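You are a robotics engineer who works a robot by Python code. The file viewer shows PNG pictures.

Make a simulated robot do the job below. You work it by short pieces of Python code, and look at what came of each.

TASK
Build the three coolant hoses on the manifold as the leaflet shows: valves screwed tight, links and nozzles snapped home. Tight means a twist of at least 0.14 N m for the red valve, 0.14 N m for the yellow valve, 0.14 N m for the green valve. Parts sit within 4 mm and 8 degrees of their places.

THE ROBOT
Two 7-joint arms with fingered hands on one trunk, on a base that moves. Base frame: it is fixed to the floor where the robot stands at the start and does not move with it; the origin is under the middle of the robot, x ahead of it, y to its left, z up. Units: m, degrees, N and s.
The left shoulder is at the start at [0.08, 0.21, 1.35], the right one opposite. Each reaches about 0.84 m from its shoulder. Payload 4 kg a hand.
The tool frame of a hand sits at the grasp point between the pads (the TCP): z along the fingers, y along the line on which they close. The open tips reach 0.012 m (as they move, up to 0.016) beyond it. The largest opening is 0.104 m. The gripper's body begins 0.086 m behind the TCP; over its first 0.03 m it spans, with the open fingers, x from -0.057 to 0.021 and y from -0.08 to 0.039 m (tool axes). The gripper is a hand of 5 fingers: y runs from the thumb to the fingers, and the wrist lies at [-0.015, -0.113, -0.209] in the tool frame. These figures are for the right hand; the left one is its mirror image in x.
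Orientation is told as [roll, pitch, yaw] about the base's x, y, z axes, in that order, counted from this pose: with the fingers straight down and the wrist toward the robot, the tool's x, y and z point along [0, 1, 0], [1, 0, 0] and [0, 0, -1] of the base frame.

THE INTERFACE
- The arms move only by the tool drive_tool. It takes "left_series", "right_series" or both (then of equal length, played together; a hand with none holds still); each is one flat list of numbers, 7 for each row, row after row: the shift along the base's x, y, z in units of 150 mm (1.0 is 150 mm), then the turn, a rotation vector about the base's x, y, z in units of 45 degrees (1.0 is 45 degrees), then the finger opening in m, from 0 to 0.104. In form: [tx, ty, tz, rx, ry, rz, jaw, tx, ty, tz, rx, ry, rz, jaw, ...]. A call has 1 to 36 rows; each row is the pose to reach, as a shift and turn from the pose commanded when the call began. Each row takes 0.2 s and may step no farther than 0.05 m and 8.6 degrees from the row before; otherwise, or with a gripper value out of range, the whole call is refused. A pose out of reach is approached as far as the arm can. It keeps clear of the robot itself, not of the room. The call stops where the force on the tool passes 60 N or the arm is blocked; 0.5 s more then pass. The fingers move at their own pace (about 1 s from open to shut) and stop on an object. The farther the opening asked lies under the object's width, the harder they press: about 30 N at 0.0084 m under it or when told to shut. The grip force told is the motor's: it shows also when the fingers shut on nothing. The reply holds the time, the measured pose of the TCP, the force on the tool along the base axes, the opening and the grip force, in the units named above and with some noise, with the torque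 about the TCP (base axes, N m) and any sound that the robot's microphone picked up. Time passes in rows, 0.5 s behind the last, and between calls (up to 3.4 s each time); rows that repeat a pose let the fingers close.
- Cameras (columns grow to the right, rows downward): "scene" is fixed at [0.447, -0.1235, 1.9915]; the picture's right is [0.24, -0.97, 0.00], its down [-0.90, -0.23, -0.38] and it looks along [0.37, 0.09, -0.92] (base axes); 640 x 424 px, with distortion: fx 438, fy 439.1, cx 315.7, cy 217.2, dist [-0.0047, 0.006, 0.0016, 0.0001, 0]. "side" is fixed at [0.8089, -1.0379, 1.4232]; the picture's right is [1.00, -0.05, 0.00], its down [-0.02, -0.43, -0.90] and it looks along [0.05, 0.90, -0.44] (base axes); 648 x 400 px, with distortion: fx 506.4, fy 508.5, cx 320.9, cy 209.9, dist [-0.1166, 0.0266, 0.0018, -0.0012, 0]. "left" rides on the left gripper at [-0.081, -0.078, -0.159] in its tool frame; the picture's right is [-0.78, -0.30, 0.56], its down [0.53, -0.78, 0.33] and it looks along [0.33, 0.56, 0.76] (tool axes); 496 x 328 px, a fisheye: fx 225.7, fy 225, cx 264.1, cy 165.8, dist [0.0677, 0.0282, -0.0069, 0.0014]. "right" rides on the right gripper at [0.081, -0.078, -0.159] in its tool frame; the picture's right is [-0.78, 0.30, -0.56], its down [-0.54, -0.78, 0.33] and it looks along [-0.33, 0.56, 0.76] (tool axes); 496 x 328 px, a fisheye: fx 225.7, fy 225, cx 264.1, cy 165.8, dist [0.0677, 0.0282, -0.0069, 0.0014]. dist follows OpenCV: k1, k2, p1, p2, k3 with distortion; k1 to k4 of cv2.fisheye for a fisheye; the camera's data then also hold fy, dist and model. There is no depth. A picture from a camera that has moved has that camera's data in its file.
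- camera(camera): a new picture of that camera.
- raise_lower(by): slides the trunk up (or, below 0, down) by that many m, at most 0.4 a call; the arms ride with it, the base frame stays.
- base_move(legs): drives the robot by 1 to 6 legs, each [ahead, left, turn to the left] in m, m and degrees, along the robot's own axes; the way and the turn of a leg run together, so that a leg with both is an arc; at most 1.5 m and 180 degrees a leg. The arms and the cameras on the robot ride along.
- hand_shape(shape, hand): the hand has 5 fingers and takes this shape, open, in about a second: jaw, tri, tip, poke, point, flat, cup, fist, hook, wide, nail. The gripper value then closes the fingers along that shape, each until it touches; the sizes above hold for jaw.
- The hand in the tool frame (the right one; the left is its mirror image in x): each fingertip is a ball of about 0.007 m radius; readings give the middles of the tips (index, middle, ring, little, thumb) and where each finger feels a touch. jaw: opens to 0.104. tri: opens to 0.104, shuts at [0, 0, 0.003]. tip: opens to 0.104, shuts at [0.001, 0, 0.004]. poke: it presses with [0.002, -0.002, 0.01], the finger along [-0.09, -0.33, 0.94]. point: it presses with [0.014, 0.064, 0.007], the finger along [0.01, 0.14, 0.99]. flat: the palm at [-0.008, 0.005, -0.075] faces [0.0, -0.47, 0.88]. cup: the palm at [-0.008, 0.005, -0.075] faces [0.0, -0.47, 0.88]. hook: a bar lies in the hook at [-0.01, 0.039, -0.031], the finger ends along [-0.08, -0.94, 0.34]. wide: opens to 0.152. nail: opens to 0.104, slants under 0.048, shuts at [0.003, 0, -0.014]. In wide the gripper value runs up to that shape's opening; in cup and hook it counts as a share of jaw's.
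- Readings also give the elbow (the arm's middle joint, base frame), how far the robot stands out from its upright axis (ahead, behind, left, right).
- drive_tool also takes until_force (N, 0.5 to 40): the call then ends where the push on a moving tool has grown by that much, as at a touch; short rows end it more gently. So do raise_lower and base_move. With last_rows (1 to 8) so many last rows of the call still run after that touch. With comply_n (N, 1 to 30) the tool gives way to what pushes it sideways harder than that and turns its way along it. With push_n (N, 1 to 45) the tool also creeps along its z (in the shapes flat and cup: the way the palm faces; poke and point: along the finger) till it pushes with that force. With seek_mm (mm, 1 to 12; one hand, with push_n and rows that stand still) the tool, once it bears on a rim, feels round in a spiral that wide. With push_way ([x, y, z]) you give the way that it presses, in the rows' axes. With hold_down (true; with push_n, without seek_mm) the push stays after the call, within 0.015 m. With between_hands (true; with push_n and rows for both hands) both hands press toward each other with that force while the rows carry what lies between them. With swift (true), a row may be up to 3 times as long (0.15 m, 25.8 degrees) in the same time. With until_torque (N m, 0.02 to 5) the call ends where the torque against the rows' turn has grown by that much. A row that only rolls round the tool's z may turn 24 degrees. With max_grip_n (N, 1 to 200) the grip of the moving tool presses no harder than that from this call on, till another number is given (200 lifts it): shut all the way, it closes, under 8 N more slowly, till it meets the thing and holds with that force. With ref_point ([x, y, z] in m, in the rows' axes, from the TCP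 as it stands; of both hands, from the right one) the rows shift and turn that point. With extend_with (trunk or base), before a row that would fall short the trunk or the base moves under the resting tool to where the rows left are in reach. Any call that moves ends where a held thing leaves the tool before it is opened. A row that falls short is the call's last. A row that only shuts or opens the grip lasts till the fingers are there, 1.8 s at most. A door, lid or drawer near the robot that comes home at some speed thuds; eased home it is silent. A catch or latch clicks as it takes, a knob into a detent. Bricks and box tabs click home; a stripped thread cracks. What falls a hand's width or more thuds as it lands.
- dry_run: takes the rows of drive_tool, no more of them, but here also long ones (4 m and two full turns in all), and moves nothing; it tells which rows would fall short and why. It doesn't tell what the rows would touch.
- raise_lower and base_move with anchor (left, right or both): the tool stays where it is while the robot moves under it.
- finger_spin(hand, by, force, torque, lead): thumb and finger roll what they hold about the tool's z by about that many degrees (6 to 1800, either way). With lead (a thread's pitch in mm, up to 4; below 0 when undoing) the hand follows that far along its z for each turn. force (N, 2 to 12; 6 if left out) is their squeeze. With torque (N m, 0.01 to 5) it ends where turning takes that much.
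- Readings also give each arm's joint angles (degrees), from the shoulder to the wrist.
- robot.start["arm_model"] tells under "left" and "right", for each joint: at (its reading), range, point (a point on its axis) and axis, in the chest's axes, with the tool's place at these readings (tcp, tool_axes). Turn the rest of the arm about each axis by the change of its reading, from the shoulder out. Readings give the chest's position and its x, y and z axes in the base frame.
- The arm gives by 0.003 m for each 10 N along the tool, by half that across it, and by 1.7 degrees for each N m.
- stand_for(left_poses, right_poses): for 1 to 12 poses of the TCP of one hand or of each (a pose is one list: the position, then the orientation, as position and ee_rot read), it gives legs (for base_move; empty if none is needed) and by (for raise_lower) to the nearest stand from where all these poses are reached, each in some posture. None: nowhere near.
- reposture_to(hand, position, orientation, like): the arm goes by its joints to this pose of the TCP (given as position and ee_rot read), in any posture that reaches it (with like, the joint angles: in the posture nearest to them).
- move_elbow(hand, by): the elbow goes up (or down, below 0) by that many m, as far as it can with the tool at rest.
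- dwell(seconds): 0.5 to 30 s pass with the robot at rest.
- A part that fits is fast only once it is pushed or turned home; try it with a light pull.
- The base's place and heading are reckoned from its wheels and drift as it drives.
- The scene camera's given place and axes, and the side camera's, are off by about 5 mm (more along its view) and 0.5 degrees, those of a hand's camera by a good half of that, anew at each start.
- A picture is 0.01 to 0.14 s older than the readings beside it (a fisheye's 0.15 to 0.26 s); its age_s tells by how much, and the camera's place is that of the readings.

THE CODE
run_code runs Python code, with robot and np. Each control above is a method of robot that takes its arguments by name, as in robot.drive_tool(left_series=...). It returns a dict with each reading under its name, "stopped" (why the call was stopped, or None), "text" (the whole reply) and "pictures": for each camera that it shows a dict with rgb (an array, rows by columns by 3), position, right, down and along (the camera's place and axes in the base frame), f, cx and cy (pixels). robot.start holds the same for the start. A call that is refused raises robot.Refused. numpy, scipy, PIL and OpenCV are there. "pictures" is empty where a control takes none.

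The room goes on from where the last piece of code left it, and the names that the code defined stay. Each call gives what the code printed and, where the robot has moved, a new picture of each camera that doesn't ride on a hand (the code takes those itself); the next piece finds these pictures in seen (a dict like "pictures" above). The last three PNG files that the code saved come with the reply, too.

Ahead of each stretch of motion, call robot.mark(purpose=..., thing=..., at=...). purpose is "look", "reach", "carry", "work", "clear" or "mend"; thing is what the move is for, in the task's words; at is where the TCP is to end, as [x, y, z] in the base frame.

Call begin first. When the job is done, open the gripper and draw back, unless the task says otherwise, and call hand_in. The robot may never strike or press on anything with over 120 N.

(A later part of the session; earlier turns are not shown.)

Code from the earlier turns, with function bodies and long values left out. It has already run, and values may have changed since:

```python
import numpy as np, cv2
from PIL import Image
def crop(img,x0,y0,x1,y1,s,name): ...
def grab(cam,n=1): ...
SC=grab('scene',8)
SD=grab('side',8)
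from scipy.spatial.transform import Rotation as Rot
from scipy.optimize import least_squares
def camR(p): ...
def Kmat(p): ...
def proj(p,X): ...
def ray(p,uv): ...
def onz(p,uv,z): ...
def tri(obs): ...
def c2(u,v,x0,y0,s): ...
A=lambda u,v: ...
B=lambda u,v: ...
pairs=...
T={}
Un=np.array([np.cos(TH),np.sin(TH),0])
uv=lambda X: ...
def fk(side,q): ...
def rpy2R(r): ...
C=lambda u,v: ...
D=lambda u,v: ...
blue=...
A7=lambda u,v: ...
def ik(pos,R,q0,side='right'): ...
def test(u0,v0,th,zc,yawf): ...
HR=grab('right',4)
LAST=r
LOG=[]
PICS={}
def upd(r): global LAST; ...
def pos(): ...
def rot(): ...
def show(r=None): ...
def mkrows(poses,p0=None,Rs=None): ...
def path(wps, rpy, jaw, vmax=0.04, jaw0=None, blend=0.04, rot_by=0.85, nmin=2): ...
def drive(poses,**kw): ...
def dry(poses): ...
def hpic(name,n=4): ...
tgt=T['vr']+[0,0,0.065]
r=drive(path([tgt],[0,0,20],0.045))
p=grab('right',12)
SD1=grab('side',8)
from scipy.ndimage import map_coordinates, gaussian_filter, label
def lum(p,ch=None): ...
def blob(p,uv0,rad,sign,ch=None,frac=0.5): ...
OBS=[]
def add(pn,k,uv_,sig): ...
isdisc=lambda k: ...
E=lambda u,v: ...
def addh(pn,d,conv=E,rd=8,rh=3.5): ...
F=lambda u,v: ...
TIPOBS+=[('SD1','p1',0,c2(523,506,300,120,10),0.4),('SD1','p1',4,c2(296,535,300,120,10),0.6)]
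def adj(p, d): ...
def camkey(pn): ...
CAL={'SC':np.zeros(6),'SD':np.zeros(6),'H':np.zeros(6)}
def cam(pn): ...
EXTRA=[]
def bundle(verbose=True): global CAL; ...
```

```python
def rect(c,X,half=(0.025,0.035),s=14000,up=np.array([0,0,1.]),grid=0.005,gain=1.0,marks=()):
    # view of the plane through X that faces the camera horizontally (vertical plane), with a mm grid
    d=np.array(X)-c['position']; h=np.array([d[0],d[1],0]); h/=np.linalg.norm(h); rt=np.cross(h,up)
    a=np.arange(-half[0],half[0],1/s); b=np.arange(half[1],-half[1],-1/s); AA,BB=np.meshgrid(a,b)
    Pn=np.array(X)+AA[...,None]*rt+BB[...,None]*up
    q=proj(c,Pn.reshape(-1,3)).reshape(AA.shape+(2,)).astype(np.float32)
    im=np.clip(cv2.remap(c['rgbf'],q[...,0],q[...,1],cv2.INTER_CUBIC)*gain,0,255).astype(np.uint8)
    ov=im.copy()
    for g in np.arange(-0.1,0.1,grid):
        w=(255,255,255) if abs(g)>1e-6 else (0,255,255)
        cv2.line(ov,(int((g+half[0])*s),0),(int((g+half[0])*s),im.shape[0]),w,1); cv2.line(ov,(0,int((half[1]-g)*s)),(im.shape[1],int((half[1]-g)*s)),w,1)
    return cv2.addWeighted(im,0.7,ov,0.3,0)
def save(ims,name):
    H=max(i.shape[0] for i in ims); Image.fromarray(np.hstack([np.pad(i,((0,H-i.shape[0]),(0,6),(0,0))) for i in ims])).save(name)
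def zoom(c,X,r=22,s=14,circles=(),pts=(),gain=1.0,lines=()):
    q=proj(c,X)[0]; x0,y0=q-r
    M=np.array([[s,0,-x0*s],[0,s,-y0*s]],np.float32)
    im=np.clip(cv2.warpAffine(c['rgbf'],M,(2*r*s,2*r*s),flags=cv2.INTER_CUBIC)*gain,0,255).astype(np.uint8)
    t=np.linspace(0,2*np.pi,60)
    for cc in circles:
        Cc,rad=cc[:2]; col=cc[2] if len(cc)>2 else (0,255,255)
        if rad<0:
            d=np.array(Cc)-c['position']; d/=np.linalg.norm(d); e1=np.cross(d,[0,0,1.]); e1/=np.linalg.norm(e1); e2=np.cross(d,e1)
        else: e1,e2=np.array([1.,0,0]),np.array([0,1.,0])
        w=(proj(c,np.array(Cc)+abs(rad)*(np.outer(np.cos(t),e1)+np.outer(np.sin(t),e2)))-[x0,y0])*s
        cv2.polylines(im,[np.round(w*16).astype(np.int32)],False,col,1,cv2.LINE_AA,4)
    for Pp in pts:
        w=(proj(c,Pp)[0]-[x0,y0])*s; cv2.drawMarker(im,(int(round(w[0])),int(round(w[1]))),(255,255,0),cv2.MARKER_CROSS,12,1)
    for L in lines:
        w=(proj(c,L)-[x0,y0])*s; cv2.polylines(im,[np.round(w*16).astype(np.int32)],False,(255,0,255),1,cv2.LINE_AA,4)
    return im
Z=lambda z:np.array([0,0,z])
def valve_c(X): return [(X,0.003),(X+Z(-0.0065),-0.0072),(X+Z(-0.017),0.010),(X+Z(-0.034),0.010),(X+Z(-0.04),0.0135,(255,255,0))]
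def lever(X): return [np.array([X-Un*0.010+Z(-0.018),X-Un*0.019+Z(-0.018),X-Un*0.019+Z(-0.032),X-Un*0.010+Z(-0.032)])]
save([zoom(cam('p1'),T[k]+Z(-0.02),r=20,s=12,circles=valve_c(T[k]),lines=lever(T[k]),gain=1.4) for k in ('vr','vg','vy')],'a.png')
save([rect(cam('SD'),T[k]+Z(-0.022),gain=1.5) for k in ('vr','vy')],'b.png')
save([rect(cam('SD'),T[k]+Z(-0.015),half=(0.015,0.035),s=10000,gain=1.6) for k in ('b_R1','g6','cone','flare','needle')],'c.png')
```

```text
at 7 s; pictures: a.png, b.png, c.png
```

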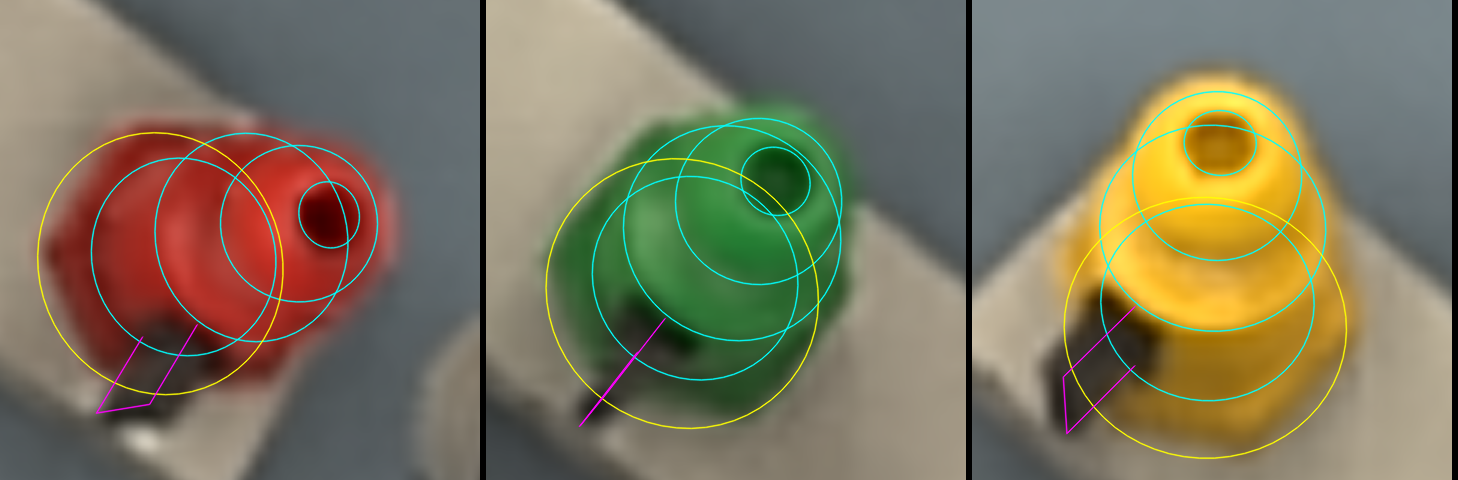

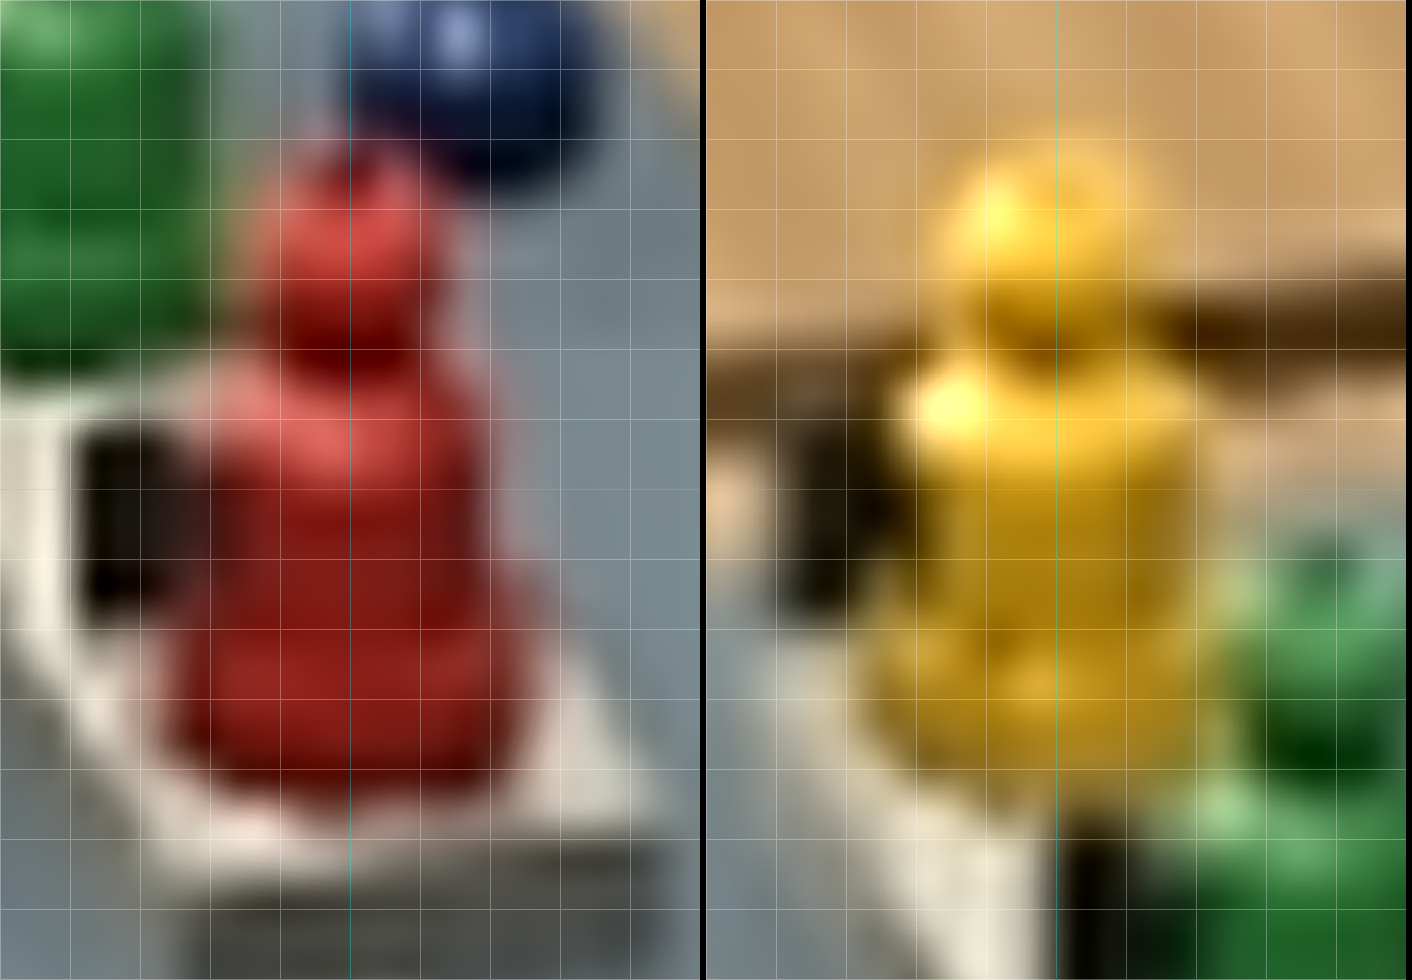

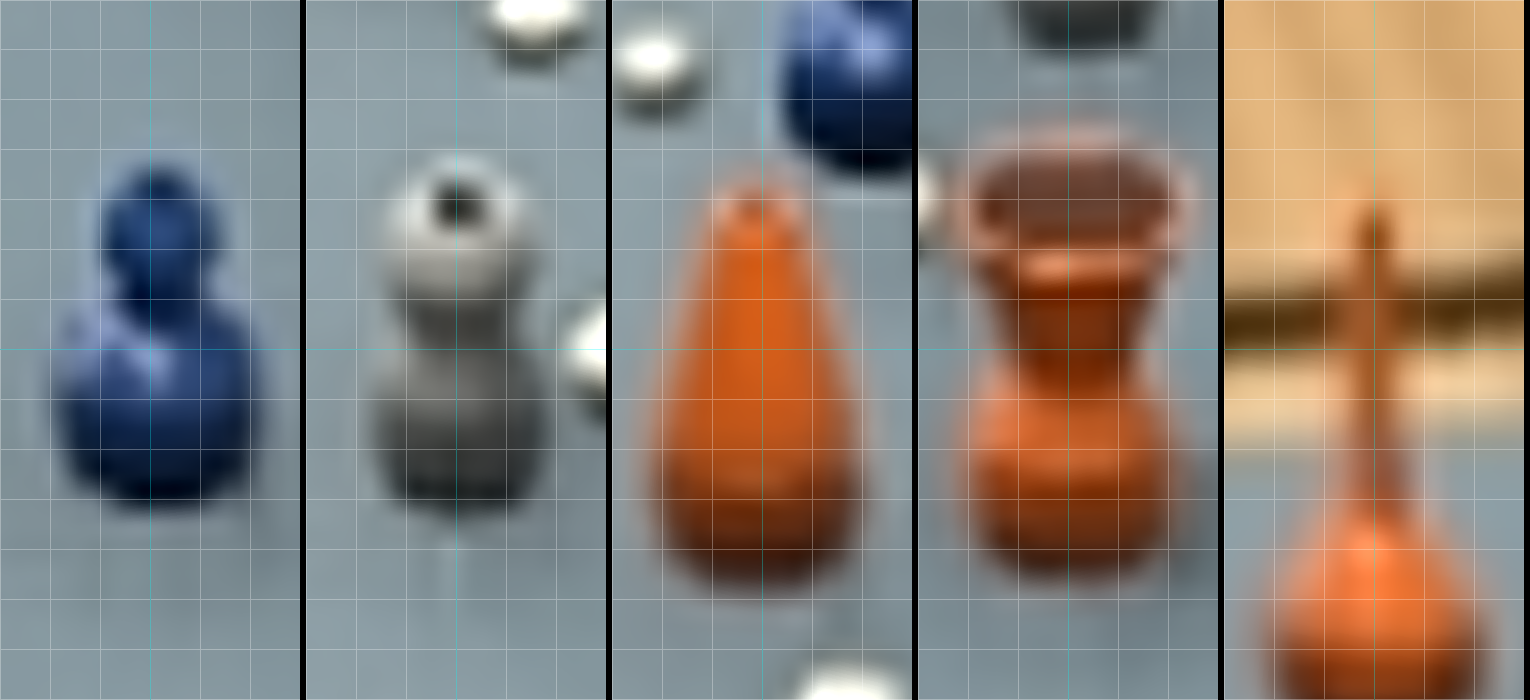

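```python
YAW=20
def tcp_for(P,rpy,off=(0.0,0,0.0035)): return np.array(P)-rpy2R(rpy)@np.array(off)
g=tcp_for(T['vr']+Z(-0.0062),[0,0,YAW])
robot.mark(purpose="reach",thing="red valve",at=[float(x) for x in g])
r=drive(path([g+Z(0.025),g],[0,0,YAW],0.032,vmax=0.02,blend=0.015)); show(); print(g)
p=hpic('p2',8); 
def tipsW(): return pos()+np.array(LAST['right_fingertips'])@rot().T
def valve_c(X): return [(X,0.003),(X+Z(-0.0055),-0.008),(X+Z(-0.016),0.0105),(X+Z(-0.038),0.0135,(255,255,0))]
def tipc(): w=tipsW(); return [(w[0],-0.007,(0,255,0)),(w[4],-0.0085,(0,255,0))]
SDn=adj(grab('side',6),CAL['SD'])
save([zoom(cam('p2'),T['vr']+Z(-0.01),r=40,s=9,circles=valve_c(T['vr'])+tipc(),gain=1.4),zoom(SDn,T['vr'],r=20,s=18,circles=valve_c(T['vr'])+tipc(),gain=1.4)],'a.png')
crop(p['rgb'],0,0,496,328,3,'b.png')
```

```text
time: 7.9
right_position: [0.9049, 0.0943, 0.9196]
right_ee_rot: [0.1, -0.2, 20.2]
right_force: [0.6, 0.1, -0.2]
right_moment: [0.0, -0.03, 0.01]
right_grip_width: 0.0314
right_grasp_force: 0.0
right_shape: tip
right_fingertips: [[0.0003, 0.0228, 0.0043], [-0.01, -0.0037, -0.0472], [-0.0251, -0.0072, -0.0549], [-0.0358, -0.0089, -0.0604], [0.0001, -0.0245, 0.0032]]
right_joint angles: [26.7, 2.3, -4.3, 99.3, 4.1, -64.5, -6.2]
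right_elbow: [0.5226, -0.0331, 1.0478]
right joints allow a turn about the tool's z of: [190.0, -190.0]
[0.9047 0.0957 0.9183]
at 8 s; pictures: scene, side, a.png, b.png
```

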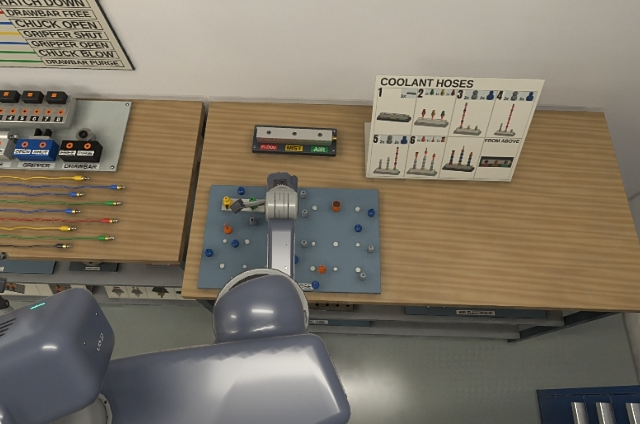

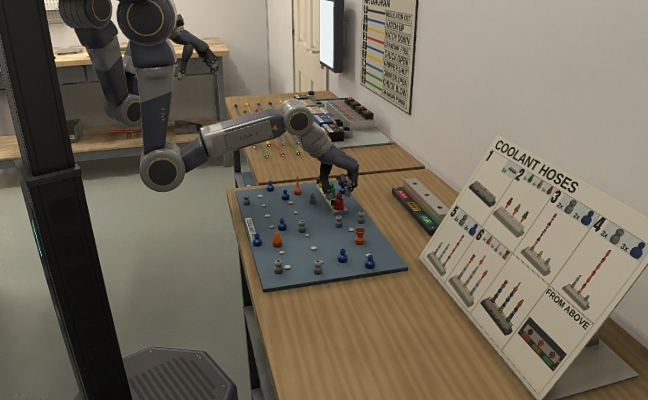

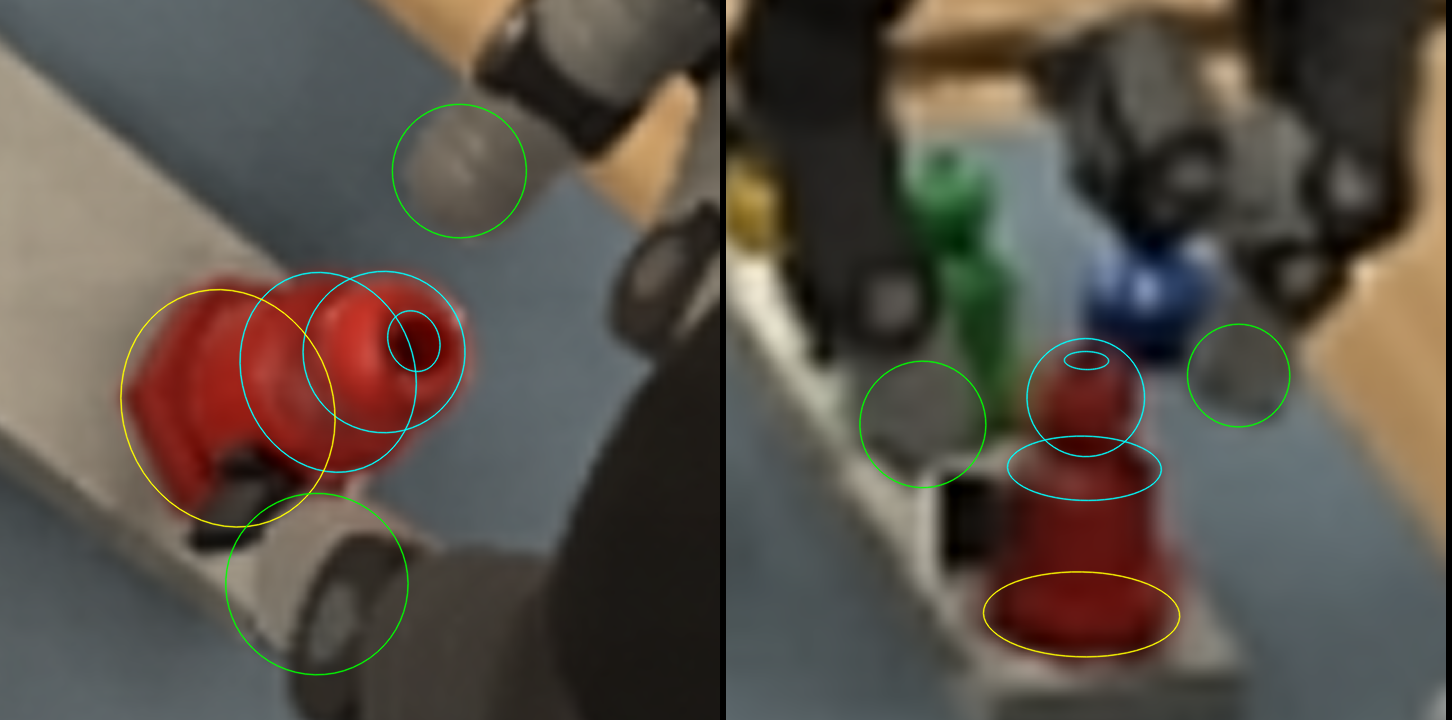

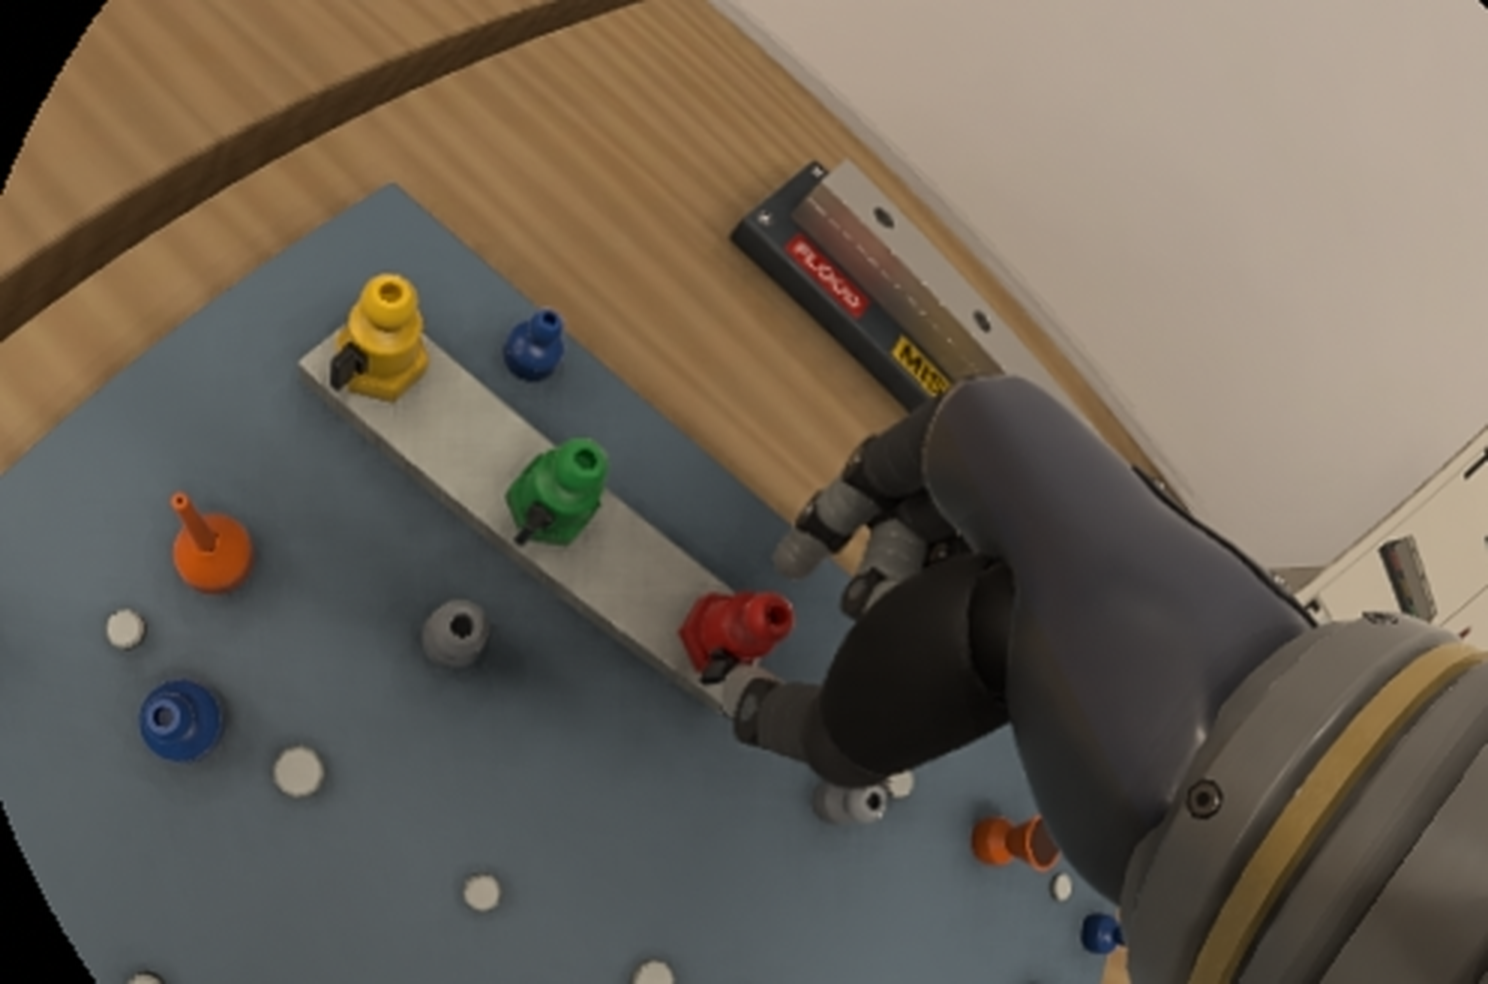

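```python
def ringfit(c,X,rad,sign=1,ch=None,search=2.0,dr=0.0007,absval=False):
    # image shift of a level circle (radius rad round X) with the strongest edge; sign 1: darker inside
    L=lum(c,ch); t=np.linspace(0,2*np.pi,48,endpoint=False); e=np.c_[np.cos(t),np.sin(t),0*t]
    a=proj(c,X+e*(rad+dr)); b=proj(c,X+e*(rad-dr)); c0=proj(c,X)[0]
    x0,y0=np.round(c0).astype(int)-30; x0=max(x0,0); y0=max(y0,0); Ls=L[y0:y0+61,x0:x0+61]
    from scipy.ndimage import spline_filter
    Ls=spline_filter(Ls.astype(float))
    def sc(D):
        aa=a[None]+D[:,None]-[x0,y0]; bb=b[None]+D[:,None]-[x0,y0]
        d=map_coordinates(Ls,[aa[...,1],aa[...,0]],order=3,prefilter=False,mode='nearest')-map_coordinates(Ls,[bb[...,1],bb[...,0]],order=3,prefilter=False,mode='nearest')
        d=np.abs(d) if absval else d*sign
        return (np.sign(d)*np.sqrt(np.abs(d)+1)-np.sign(d)).mean(1)
    best=np.zeros(2)
    for st,n in ((search/6,6),(search/36,6)):
        g=np.arange(-n,n+1)*st; D=best+np.array(np.meshgrid(g,g)).reshape(2,-1).T; s=sc(D); best=D[np.argmax(s)]
    return c0+best,s.max()
for pn in ('p1','p2'):
    c=cam(pn)
    for k,rads in (('vr',(.002,.0025,.003,.0035)),('vg',(.002,.0025,.003,.0035)),('vy',(.002,.0025,.003,.0035)),('g2',(.002,.0025,.003,.0035)),('b_L2',(.0015,.002,.0025,.003)),('b_farL',(.0015,.002,.0025,.003)),('h_red',(.004,.005,.006,.007))):
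        print(pn,k,[ (np.round(u-proj(c,T[k])[0],1).tolist(),round(s,1)) for u,s in (ringfit(c,T[k],rr) for rr in rads)])
    for k in ('e1','e2','e3'):
        print(pn,k,[ (np.round(u-proj(c,T[k])[0],1).tolist(),round(s,1)) for u,s in (ringfit(c,T[k],rr,-1) for rr in (.0045,.005,.0055,.006,.0065,.007))])
```

```text
p1 vr [([-1.1, 0.2], np.float64(4.2)), ([-0.4, 0.2], np.float64(4.6)), ([-0.1, 0.3], np.float64(4.9)), ([0.3, 0.4], np.float64(4.6))]
p1 vg [([1.1, -1.6], np.float64(3.1)), ([0.4, -0.1], np.float64(3.8)), ([0.3, -0.1], np.float64(4.8)), ([0.2, -0.2], np.float64(4.5))]
p1 vy [([0.0, -1.3], np.float64(4.4)), ([-0.1, 0.0], np.float64(5.8)), ([-0.1, 0.1], np.float64(6.8)), ([-0.1, 0.2], np.float64(6.1))]
p1 g2 [([-0.7, 1.2], np.float64(3.9)), ([0.2, 0.0], np.float64(5.1)), ([0.1, -0.1], np.float64(6.5)), ([0.0, -0.1], np.float64(6.1))]
p1 b_L2 [([-1.7, 0.2], np.float64(3.8)), ([-0.5, 0.4], np.float64(4.7)), ([-0.2, 0.2], np.float64(5.1)), ([-0.2, 0.2], np.float64(2.7))]
p1 b_farL [([0.3, -0.3], np.float64(4.1)), ([0.3, -0.3], np.float64(4.5)), ([0.2, -0.4], np.float64(4.2)), ([0.1, -0.6], np.float64(3.6))]
p1 h_red [([-1.1, -1.4], np.float64(3.4)), ([-0.1, -0.1], np.float64(4.3)), ([0.1, -0.1], np.float64(4.9)), ([0.2, -0.1], np.float64(4.6))]
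p1 e1 [([0.3, 0.1], np.float64(6.8)), ([0.3, 0.1], np.float64(6.3)), ([0.3, 0.1], np.float64(4.5)), ([-0.4, -1.6], np.float64(2.2)), ([-1.2, -2.2], np.float64(1.7)), ([-1.7, -2.3], np.float64(1.5))]
p1 e2 [([2.2, -0.9], np.float64(3.2)), ([-0.3, -0.1], np.float64(3.6)), ([0.0, -0.1], np.float64(5.5)), ([0.1, -0.1], np.float64(6.4)), ([0.2, -0.1], np.float64(6.0)), ([0.3, -0.1], np.float64(4.4))]
p1 e3 [([0.2, -0.1], np.float64(6.3)), ([0.1, -0.1], np.float64(5.5)), ([0.0, -0.1], np.float64(3.5)), ([0.3, 1.5], np.float64(2.2)), ([0.2, 2.2], np.float64(1.8)), ([1.0, 2.3], np.float64(1.4))]
p2 vr [([-1.6, 1.4], np.float64(3.2)), ([0.6, 0.6], np.float64(3.3)), ([0.8, 0.6], np.float64(3.8)), ([1.5, 0.4], np.float64(3.6))]
p2 vg [([1.2, -2.2], np.float64(4.0)), ([0.8, -0.4], np.float64(4.7)), ([0.7, -0.3], np.float64(5.6)), ([0.7, -0.3], np.float64(4.9))]
p2 vy [([-0.3, -1.0], np.float64(5.5)), ([0.3, 0.7], np.float64(5.7)), ([0.3, 0.5], np.float64(7.1)), ([0.4, 0.3], np.float64(6.6))]
p2 g2 [([-1.5, 0.1], np.float64(4.3)), ([0.1, 0.3], np.float64(6.1)), ([0.2, 0.1], np.float64(7.1)), ([0.3, 0.1], np.float64(6.2))]
p2 b_L2 [([-1.8, 0.2], np.float64(4.8)), ([-0.3, -0.1], np.float64(5.7)), ([0.2, 0.1], np.float64(6.3)), ([0.2, 0.1], np.float64(3.8))]
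p2 b_farL [([0.9, -0.5], np.float64(4.9)), ([0.8, -0.5], np.float64(5.6)), ([0.8, -0.6], np.float64(5.6)), ([0.9, -0.7], np.float64(4.8))]
p2 h_red [([-0.9, -1.2], np.float64(3.5)), ([0.4, 0.2], np.float64(3.9)), ([0.5, 0.2], np.float64(4.7)), ([0.4, 0.1], np.float64(4.6))]
p2 e1 [([0.7, 0.2], np.float64(7.1)), ([0.9, 0.2], np.float64(7.0)), ([0.9, 0.2], np.float64(4.8)), ([-1.4, 0.3], np.float64(2.1)), ([-2.3, 0.2], np.float64(1.7)), ([-2.1, -2.3], np.float64(1.6))]
p2 e2 [([2.3, 1.9], np.float64(3.3)), ([1.6, -1.7], np.float64(3.5)), ([0.5, 0.0], np.float64(5.5)), ([0.6, 0.0], np.float64(6.7)), ([0.7, 0.0], np.float64(6.4)), ([0.7, -0.1], np.float64(4.6))]
p2 e3 [([0.3, 0.1], np.float64(6.5)), ([0.3, 0.0], np.float64(6.6)), ([0.3, -0.1], np.float64(4.9)), ([0.7, -1.6], np.float64(2.3)), ([1.6, -2.0], np.float64(1.7)), ([-2.2, 2.3], np.float64(1.4))]
at 8 s; pictures: none, as the robot has not moved
```

```python
RAD={'d1':.0064,'d2':.0048,'d3':.0064,'d4':.0048,'d5':.0064,'d6':.0048,'d7':.0064,'e1':.0048,'e2':.0062,'e3':.0048,'e4':.0062,'e5':.0048,'e6':.0062,'e7':.0048,'f5':.0062,'f7':.0062}
def radof(k):
    if isdisc(k): return RAD[k],-1
    if k[:2]=='h_': return .006,1
    if k[:2]=='b_': return .0023,1
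    if k=='flare': return .0095,1
    if k=='cone': return .0025,1
    if k=='needle': return .0012,1
    return .003,1
def autoadd(pn,keys,search=2.0):
    global OBS
    c=cam(pn); OBS=[o for o in OBS if not(o[0]==pn and o[1] in keys)]
    for k in keys:
        rr,sg=radof(k); u,s=ringfit(c,T[k],rr,sg,search=search); d=u-proj(c,T[k])[0]
        if s<3 or np.abs(d).max()>search*0.98: print('skip',pn,k,d,s); continue
        add(pn,k,u,0.2)
autoadd('p0',['vy','vg','g2','b_L1','b_L2','g1','g4','g5','b_farL'])
autoadd('p1',['vy','vg','vr','g2','b_L2','b_farL','g4','h_red','h_yel','d1','d2','e1','e2','e3','e4','flare','needle'])
autoadd('p2',['vy','vg','vr','g2','b_L2','b_farL','g4','h_red','h_yel','e1','e2','e3','f7','needle'])
OBS=[o for o in OBS if not(o[0]=='SC' and o[1][:2]=='b_' and o[1] in('b_farL','b_L1','b_L2'))]
bundle()
save([zoom(cam('p2'),T['vr']+Z(-0.01),r=40,s=9,circles=valve_c(T['vr'])+tipc(),gain=1.4)],'a.png')
print((T['vr']-pos())@rot())
```

```text
rms 0.44135991726339663
SC [ 2.2815 -0.1344 -4.5974] [ 0.1906  0.0556 -0.1064]
SD [-0.5873 -3.2505  4.968 ] [-0.0454 -0.3496 -0.334 ]
H [ 1.0904  0.4615 -3.2893] [-0.13    0.054  -0.0768]
tip p1 0 [ 0.1523 -0.186 ]
tip SD1 0 [0.0065 0.0131]
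tip SD1 4 [-0.54   -0.0312]
b_L1 [0.7281 0.2394 0.8974] [0.7623 0.0794] [0.8 0.8 0.9]
b_L2 [0.7701 0.18   0.8974] [0.7908 0.0125] [0.7 0.7 0.9]
b_R1 [ 0.8937 -0.1339  0.8974] [ 0.8449 -0.3205] [1.7 1.7 0.9]
b_R2 [ 0.9474 -0.1593  0.8974] [ 0.8921 -0.3567] [1.5 1.6 0.9]
b_farL [0.9247 0.2125 0.8974] [0.9488 0.0114] [0.8 0.6 0.9]
b_front [ 0.7125 -0.0593  0.8974] [ 0.6837 -0.2091] [1.5 1.6 0.9]
b_mid [0.7652 0.0107 0.8974] [ 0.75   -0.1518] [1.7 1.6 0.9]
cone [ 0.7581 -0.0643  0.9043] [ 0.7272 -0.2237] [1.1 1.3 1.6]
d1 [0.7032 0.1943 0.8749] [0.7284 0.0407] [0.8 0.8 0.8]
flare [ 0.939  -0.0609  0.904 ] [ 0.9047 -0.2587] [0.8 0.9 1. ]
g1 [0.6711 0.15   0.8978] [0.6876 0.0042] [0.8 0.9 0.9]
g2 [0.841  0.1509 0.8978] [ 0.8539 -0.031 ] [0.7 0.6 0.9]
g3 [ 0.8122 -0.0025  0.8978] [ 0.7932 -0.1748] [1.  1.2 0.9]
g4 [0.8988 0.0186 0.8978] [ 0.8823 -0.1726] [0.7 0.6 0.9]
g5 [0.9535 0.0373 0.8978] [ 0.9397 -0.1659] [0.8 0.7 0.9]
g6 [ 0.7633 -0.1723  0.8978] [ 0.7093 -0.3304] [1.3 1.3 0.9]
g7 [ 0.8417 -0.178   0.8978] [ 0.7847 -0.3526] [1.3 1.3 0.9]
h_grn [1.1411 0.0362 0.9078] [ 1.1228 -0.2067] [1.  1.  0.9]
h_red [1.1123 0.1832 0.9077] [ 1.1259 -0.057 ] [1.  0.8 0.9]
h_yel [1.1268 0.1095 0.9077] [ 1.1244 -0.1321] [1.  0.8 0.9]
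needle [0.8028 0.2107 0.9217] [0.8292 0.0355] [0.7 0.7 1.2]
trayFL [0.9254 0.3044 0.869 ] [0.9689 0.1011] [1.1 0.9 1. ]
trayFR [ 1.0274 -0.1635  0.8691] [ 0.9693 -0.3778] [1.3 1.4 1. ]
trayNL [0.6331 0.2381 0.869 ] [0.6692 0.0983] [1.  1.1 1.1]
trayNR [ 0.7359 -0.2275  0.869 ] [ 0.6709 -0.3785] [1.4 1.4 1. ]
vg [0.8894 0.1635 0.9211] [ 0.9039 -0.0289] [0.7 0.5 0.9]
vr [0.9044 0.0953 0.9211] [ 0.904  -0.0987] [0.7 0.5 0.9]
vy [0.8743 0.232  0.921 ] [0.9037 0.0412] [0.8 0.6 0.9]
[ 0.0011 -0.0001 -0.0015]
at 8 s; pictures: a.png
```

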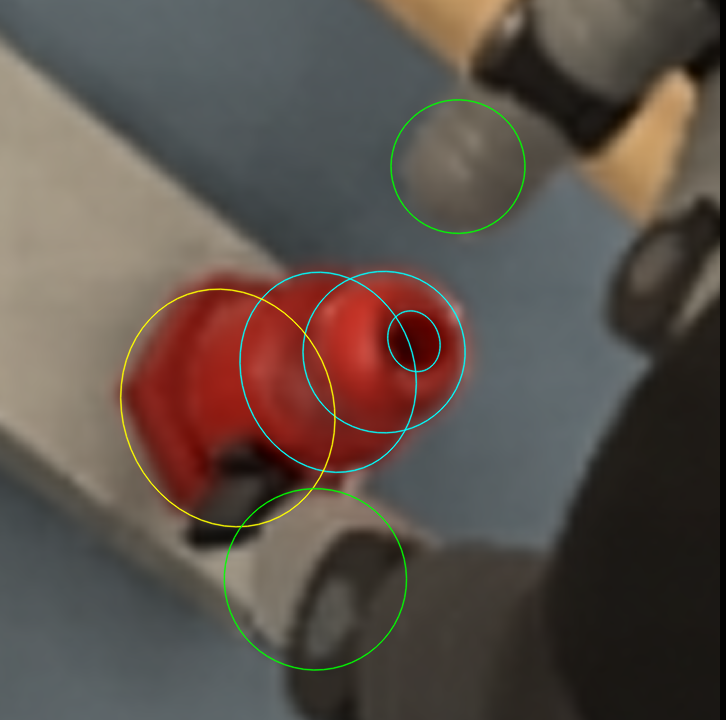

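```python
def rel(rows,**kw):
    # rows: (shift in m, jaw) or (shift, turn vector in degrees, jaw), from the commanded pose
    out=[]
    for rw in rows:
        d=np.array(rw[0],float); tv=np.array(rw[1],float) if len(rw)==3 else np.zeros(3)
        out+=list(d/0.15)+list(tv/45)+[rw[-1]]
    return upd(robot.drive_tool(right_series=[float(x) for x in out],**kw))
r=rel([((0,0,0),0.0)],max_grip_n=12); show()
p=hpic('p3',8)
SDn=adj(grab('side',6),CAL['SD'])
save([zoom(cam('p3'),T['vr']+Z(-0.01),r=40,s=9,circles=valve_c(T['vr'])+tipc(),gain=1.4),zoom(SDn,T['vr'],r=20,s=18,circles=valve_c(T['vr'])+tipc(),gain=1.4)],'a.png')
```

```text
time: 9.4
right_position: [0.9049, 0.0944, 0.9197]
right_ee_rot: [0.1, -0.2, 20.2]
right_force: [0.6, -0.6, -0.1]
right_mean force: [0.26, -0.06, 0.23]
right_moment: [0.0, -0.01, 0.0]
right_grip_width: 0.0093
right_grasp_force: 11.9
right_shape: tip
right_fingertips: [[0.0019, 0.0108, 0.0043], [-0.0082, -0.0043, -0.0526], [-0.0251, -0.0075, -0.0594], [-0.0357, -0.0069, -0.0661], [-0.0004, -0.0137, 0.0027]]
right_touch: [[0.0009, 0.0069, 0.0037], -, -, -, [0.0016, -0.0093, 0.0028]]
right_joint angles: [26.7, 2.2, -4.3, 99.4, 4.1, -64.5, -6.1]
right_elbow: [0.5226, -0.0331, 1.0478]
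right joints allow a turn about the tool's z of: [190.0, -190.0]
at 9 s; pictures: scene, side, a.png
```

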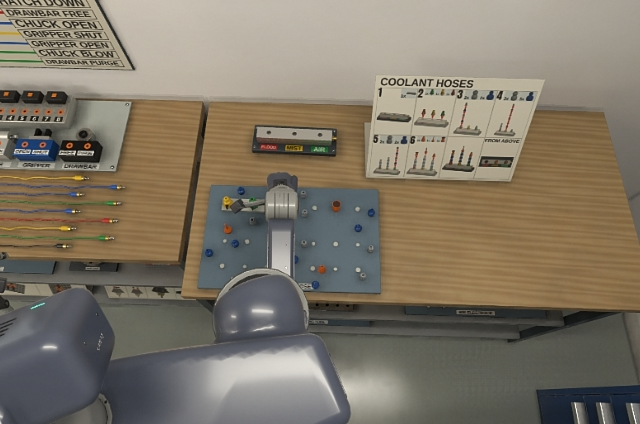

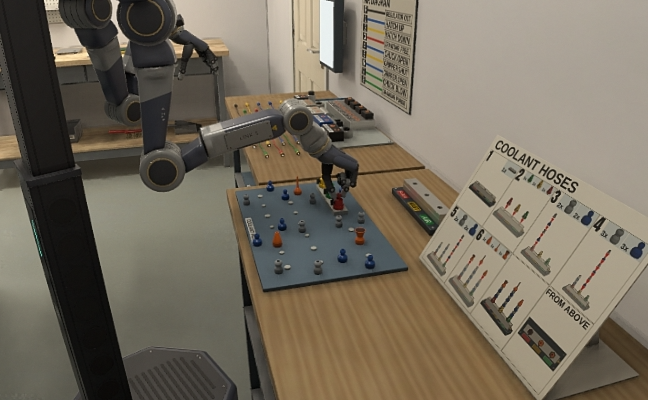

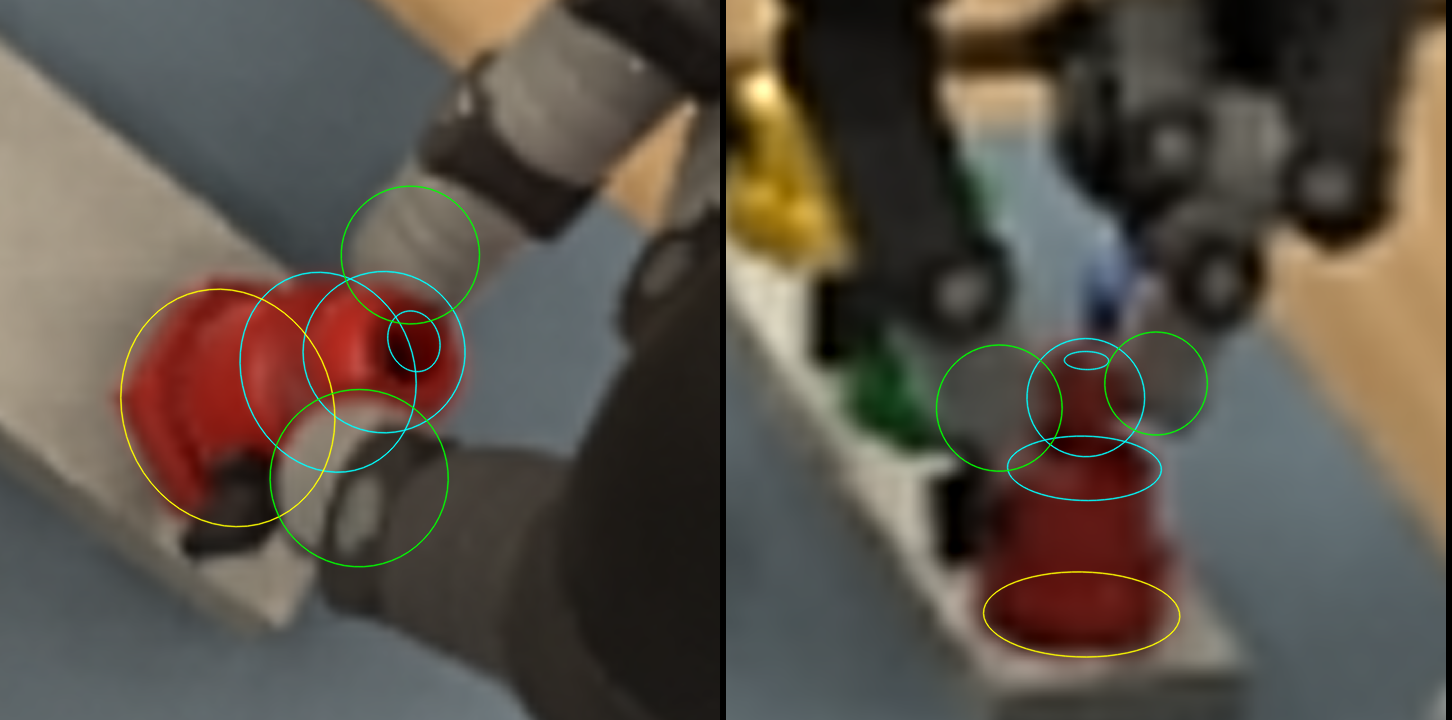

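```python
def grip_c():
    t=[x for x in LAST['right_touch'] if isinstance(x,(list,tuple,np.ndarray))]
    return np.array(t)
print(LAST['right_touch'])
gc=grip_c().mean(0)
g=T['h_red']+Z(0.0505+0.008)-rpy2R([0,0,YAW])@[gc[0],gc[1],0]
p0=pos()
ps=path([p0+Z(0.06),g+Z(0.018),g],[0,0,YAW],0.0,vmax=0.035,blend=0.03)
print(len(ps),dry(ps))
robot.mark(purpose="carry",thing="red valve",at=[float(x) for x in g])
r=drive(ps); show(); print(g)
p=hpic('p4',8)
SDn=adj(grab('side',6),CAL['SD']); PICS['SD4']=(grab('side',6),PICS['p4'][1])
gc=grip_c().mean(0); vt=pos()+rot()@gc+Z(0.0055)
save([zoom(cam('p4'),vt+Z(-0.025),r=50,s=8,circles=valve_c(vt)+[(T['h_red'],.006,(0,255,0))],gain=1.4),zoom(SDn,vt+Z(-0.025),r=22,s=18,circles=valve_c(vt)+[(T['h_red'],.006,(0,255,0))],gain=1.4)],'a.png')
crop(p['rgb'],0,0,496,328,3,'b.png')
```

```text
[[0.0009, 0.0069, 0.0037], None, None, None, [0.0016, -0.0093, 0.0028]]
11 every row is in reach
right fingertips at the last pose, as now bent (base frame): [[1.123, 0.189, 0.962], [1.112, 0.174, 1.018], [1.115, 0.158, 1.027], [1.118, 0.147, 1.033], [1.1, 0.179, 0.963]]
time: 12.0
right_position: [1.113, 0.1839, 0.9646]
right_ee_rot: [0.1, -0.1, 20.2]
right_force: [1.1, 1.2, 0.2]
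right_moment: [-0.01, -0.01, 0.02]
right_grip_width: 0.0096
right_grasp_force: 12.0
right_shape: tip
right_fingertips: [[0.0019, 0.0108, 0.0043], [-0.009, -0.0028, -0.0582], [-0.0249, -0.0051, -0.0655], [-0.0371, -0.0043, -0.0705], [0.0008, -0.0145, 0.0035]]
right_touch: [[0.002, 0.0059, 0.0039], -, -, -, [0.0014, -0.009, 0.003]]
right_joint angles: [20.4, 47.8, -4.5, 46.5, 3.9, -57.0, -0.6]
right_elbow: [0.7269, 0.0265, 1.1339]
right joints allow a turn about the tool's z of: [60.0, -50.0]
[1.1139 0.1824 0.9662]
at 12 s; pictures: scene, side, a.png, b.png
```

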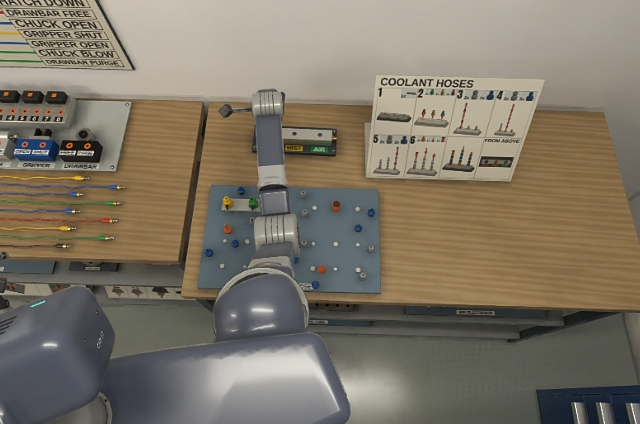

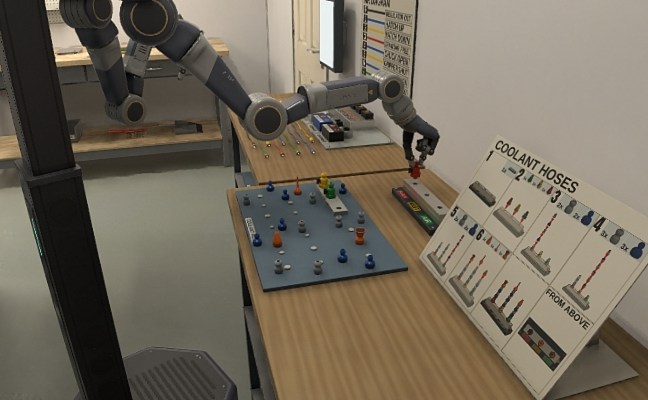

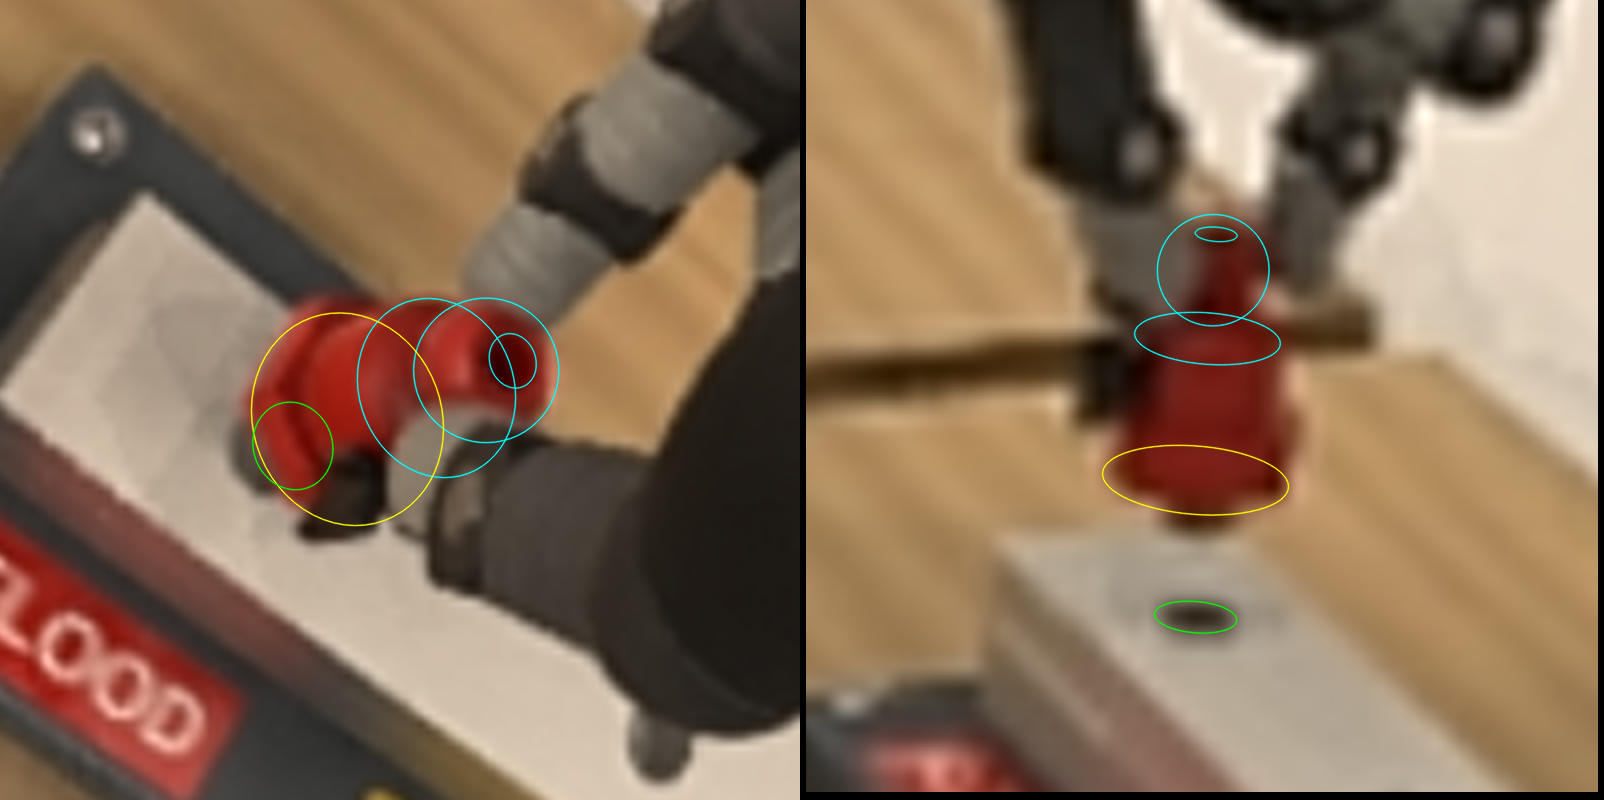

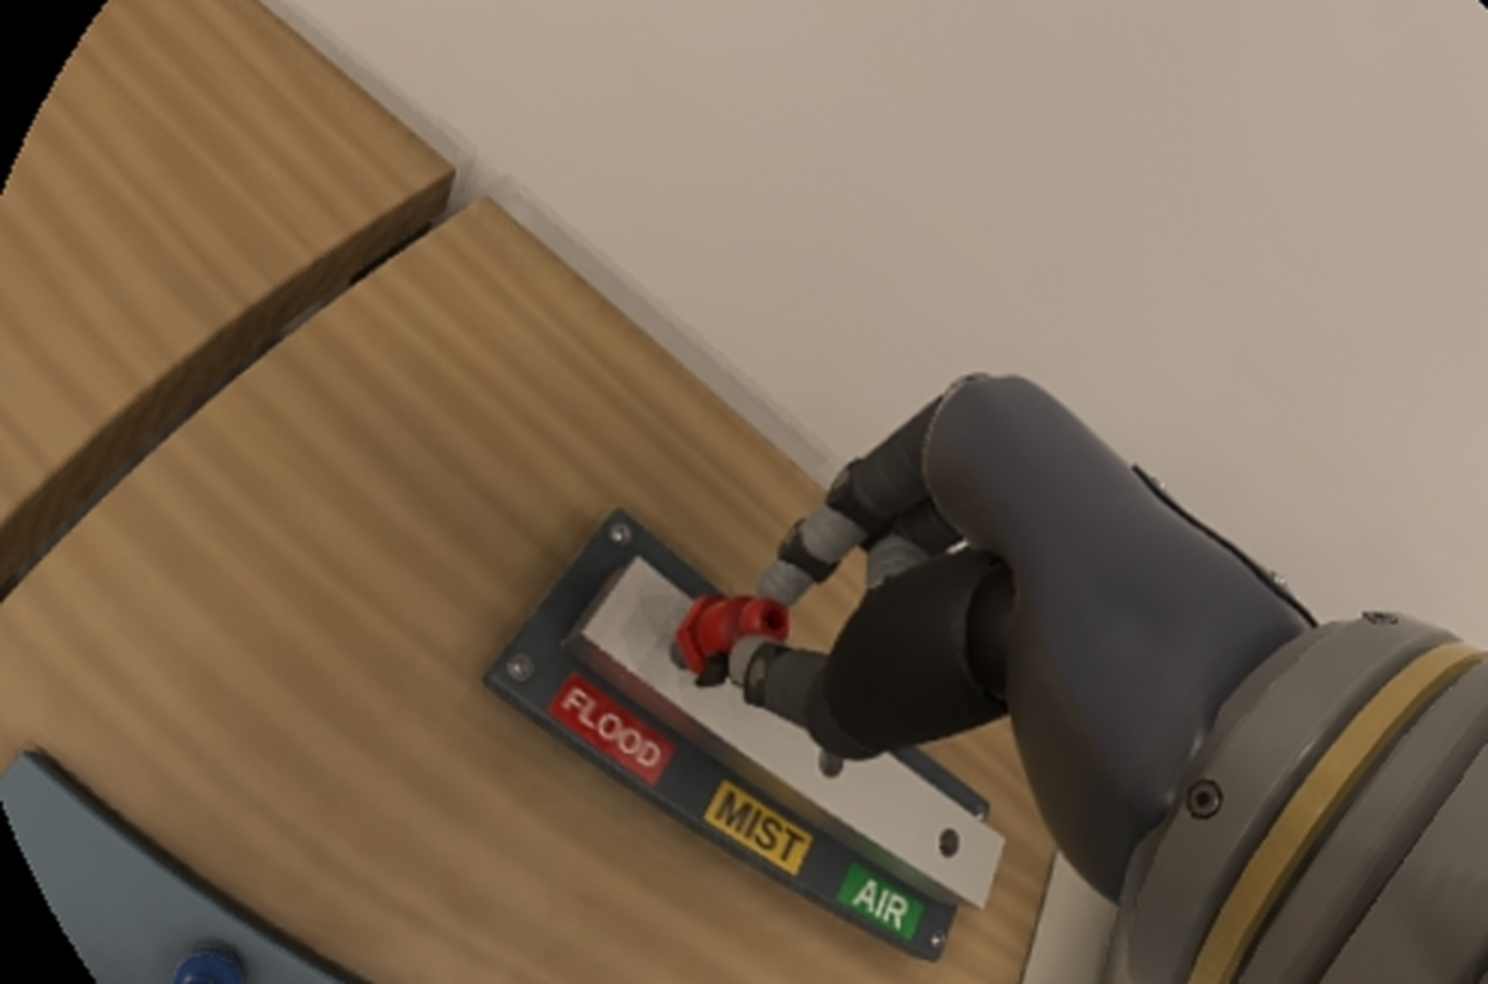

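```python
c=cam('p4')
save([zoom(c,T[k],r=16,s=14,circles=[(T[k],.006,(0,255,0))],gain=1.3) for k in ('h_red','h_yel','h_grn')],'a.png')
crop(PICS['p4'][0]['rgb'],155,160,345,328,7,'b.png')
save([np.array(Image.fromarray(PICS[n][0]['rgb'][y:y+80,x:x+100]).resize((800,640),Image.LANCZOS)) for n,x,y in (('p1',220,65),('p2',240,45))],'c.png')
```

```text
at 12 s; pictures: a.png, b.png, c.png
```

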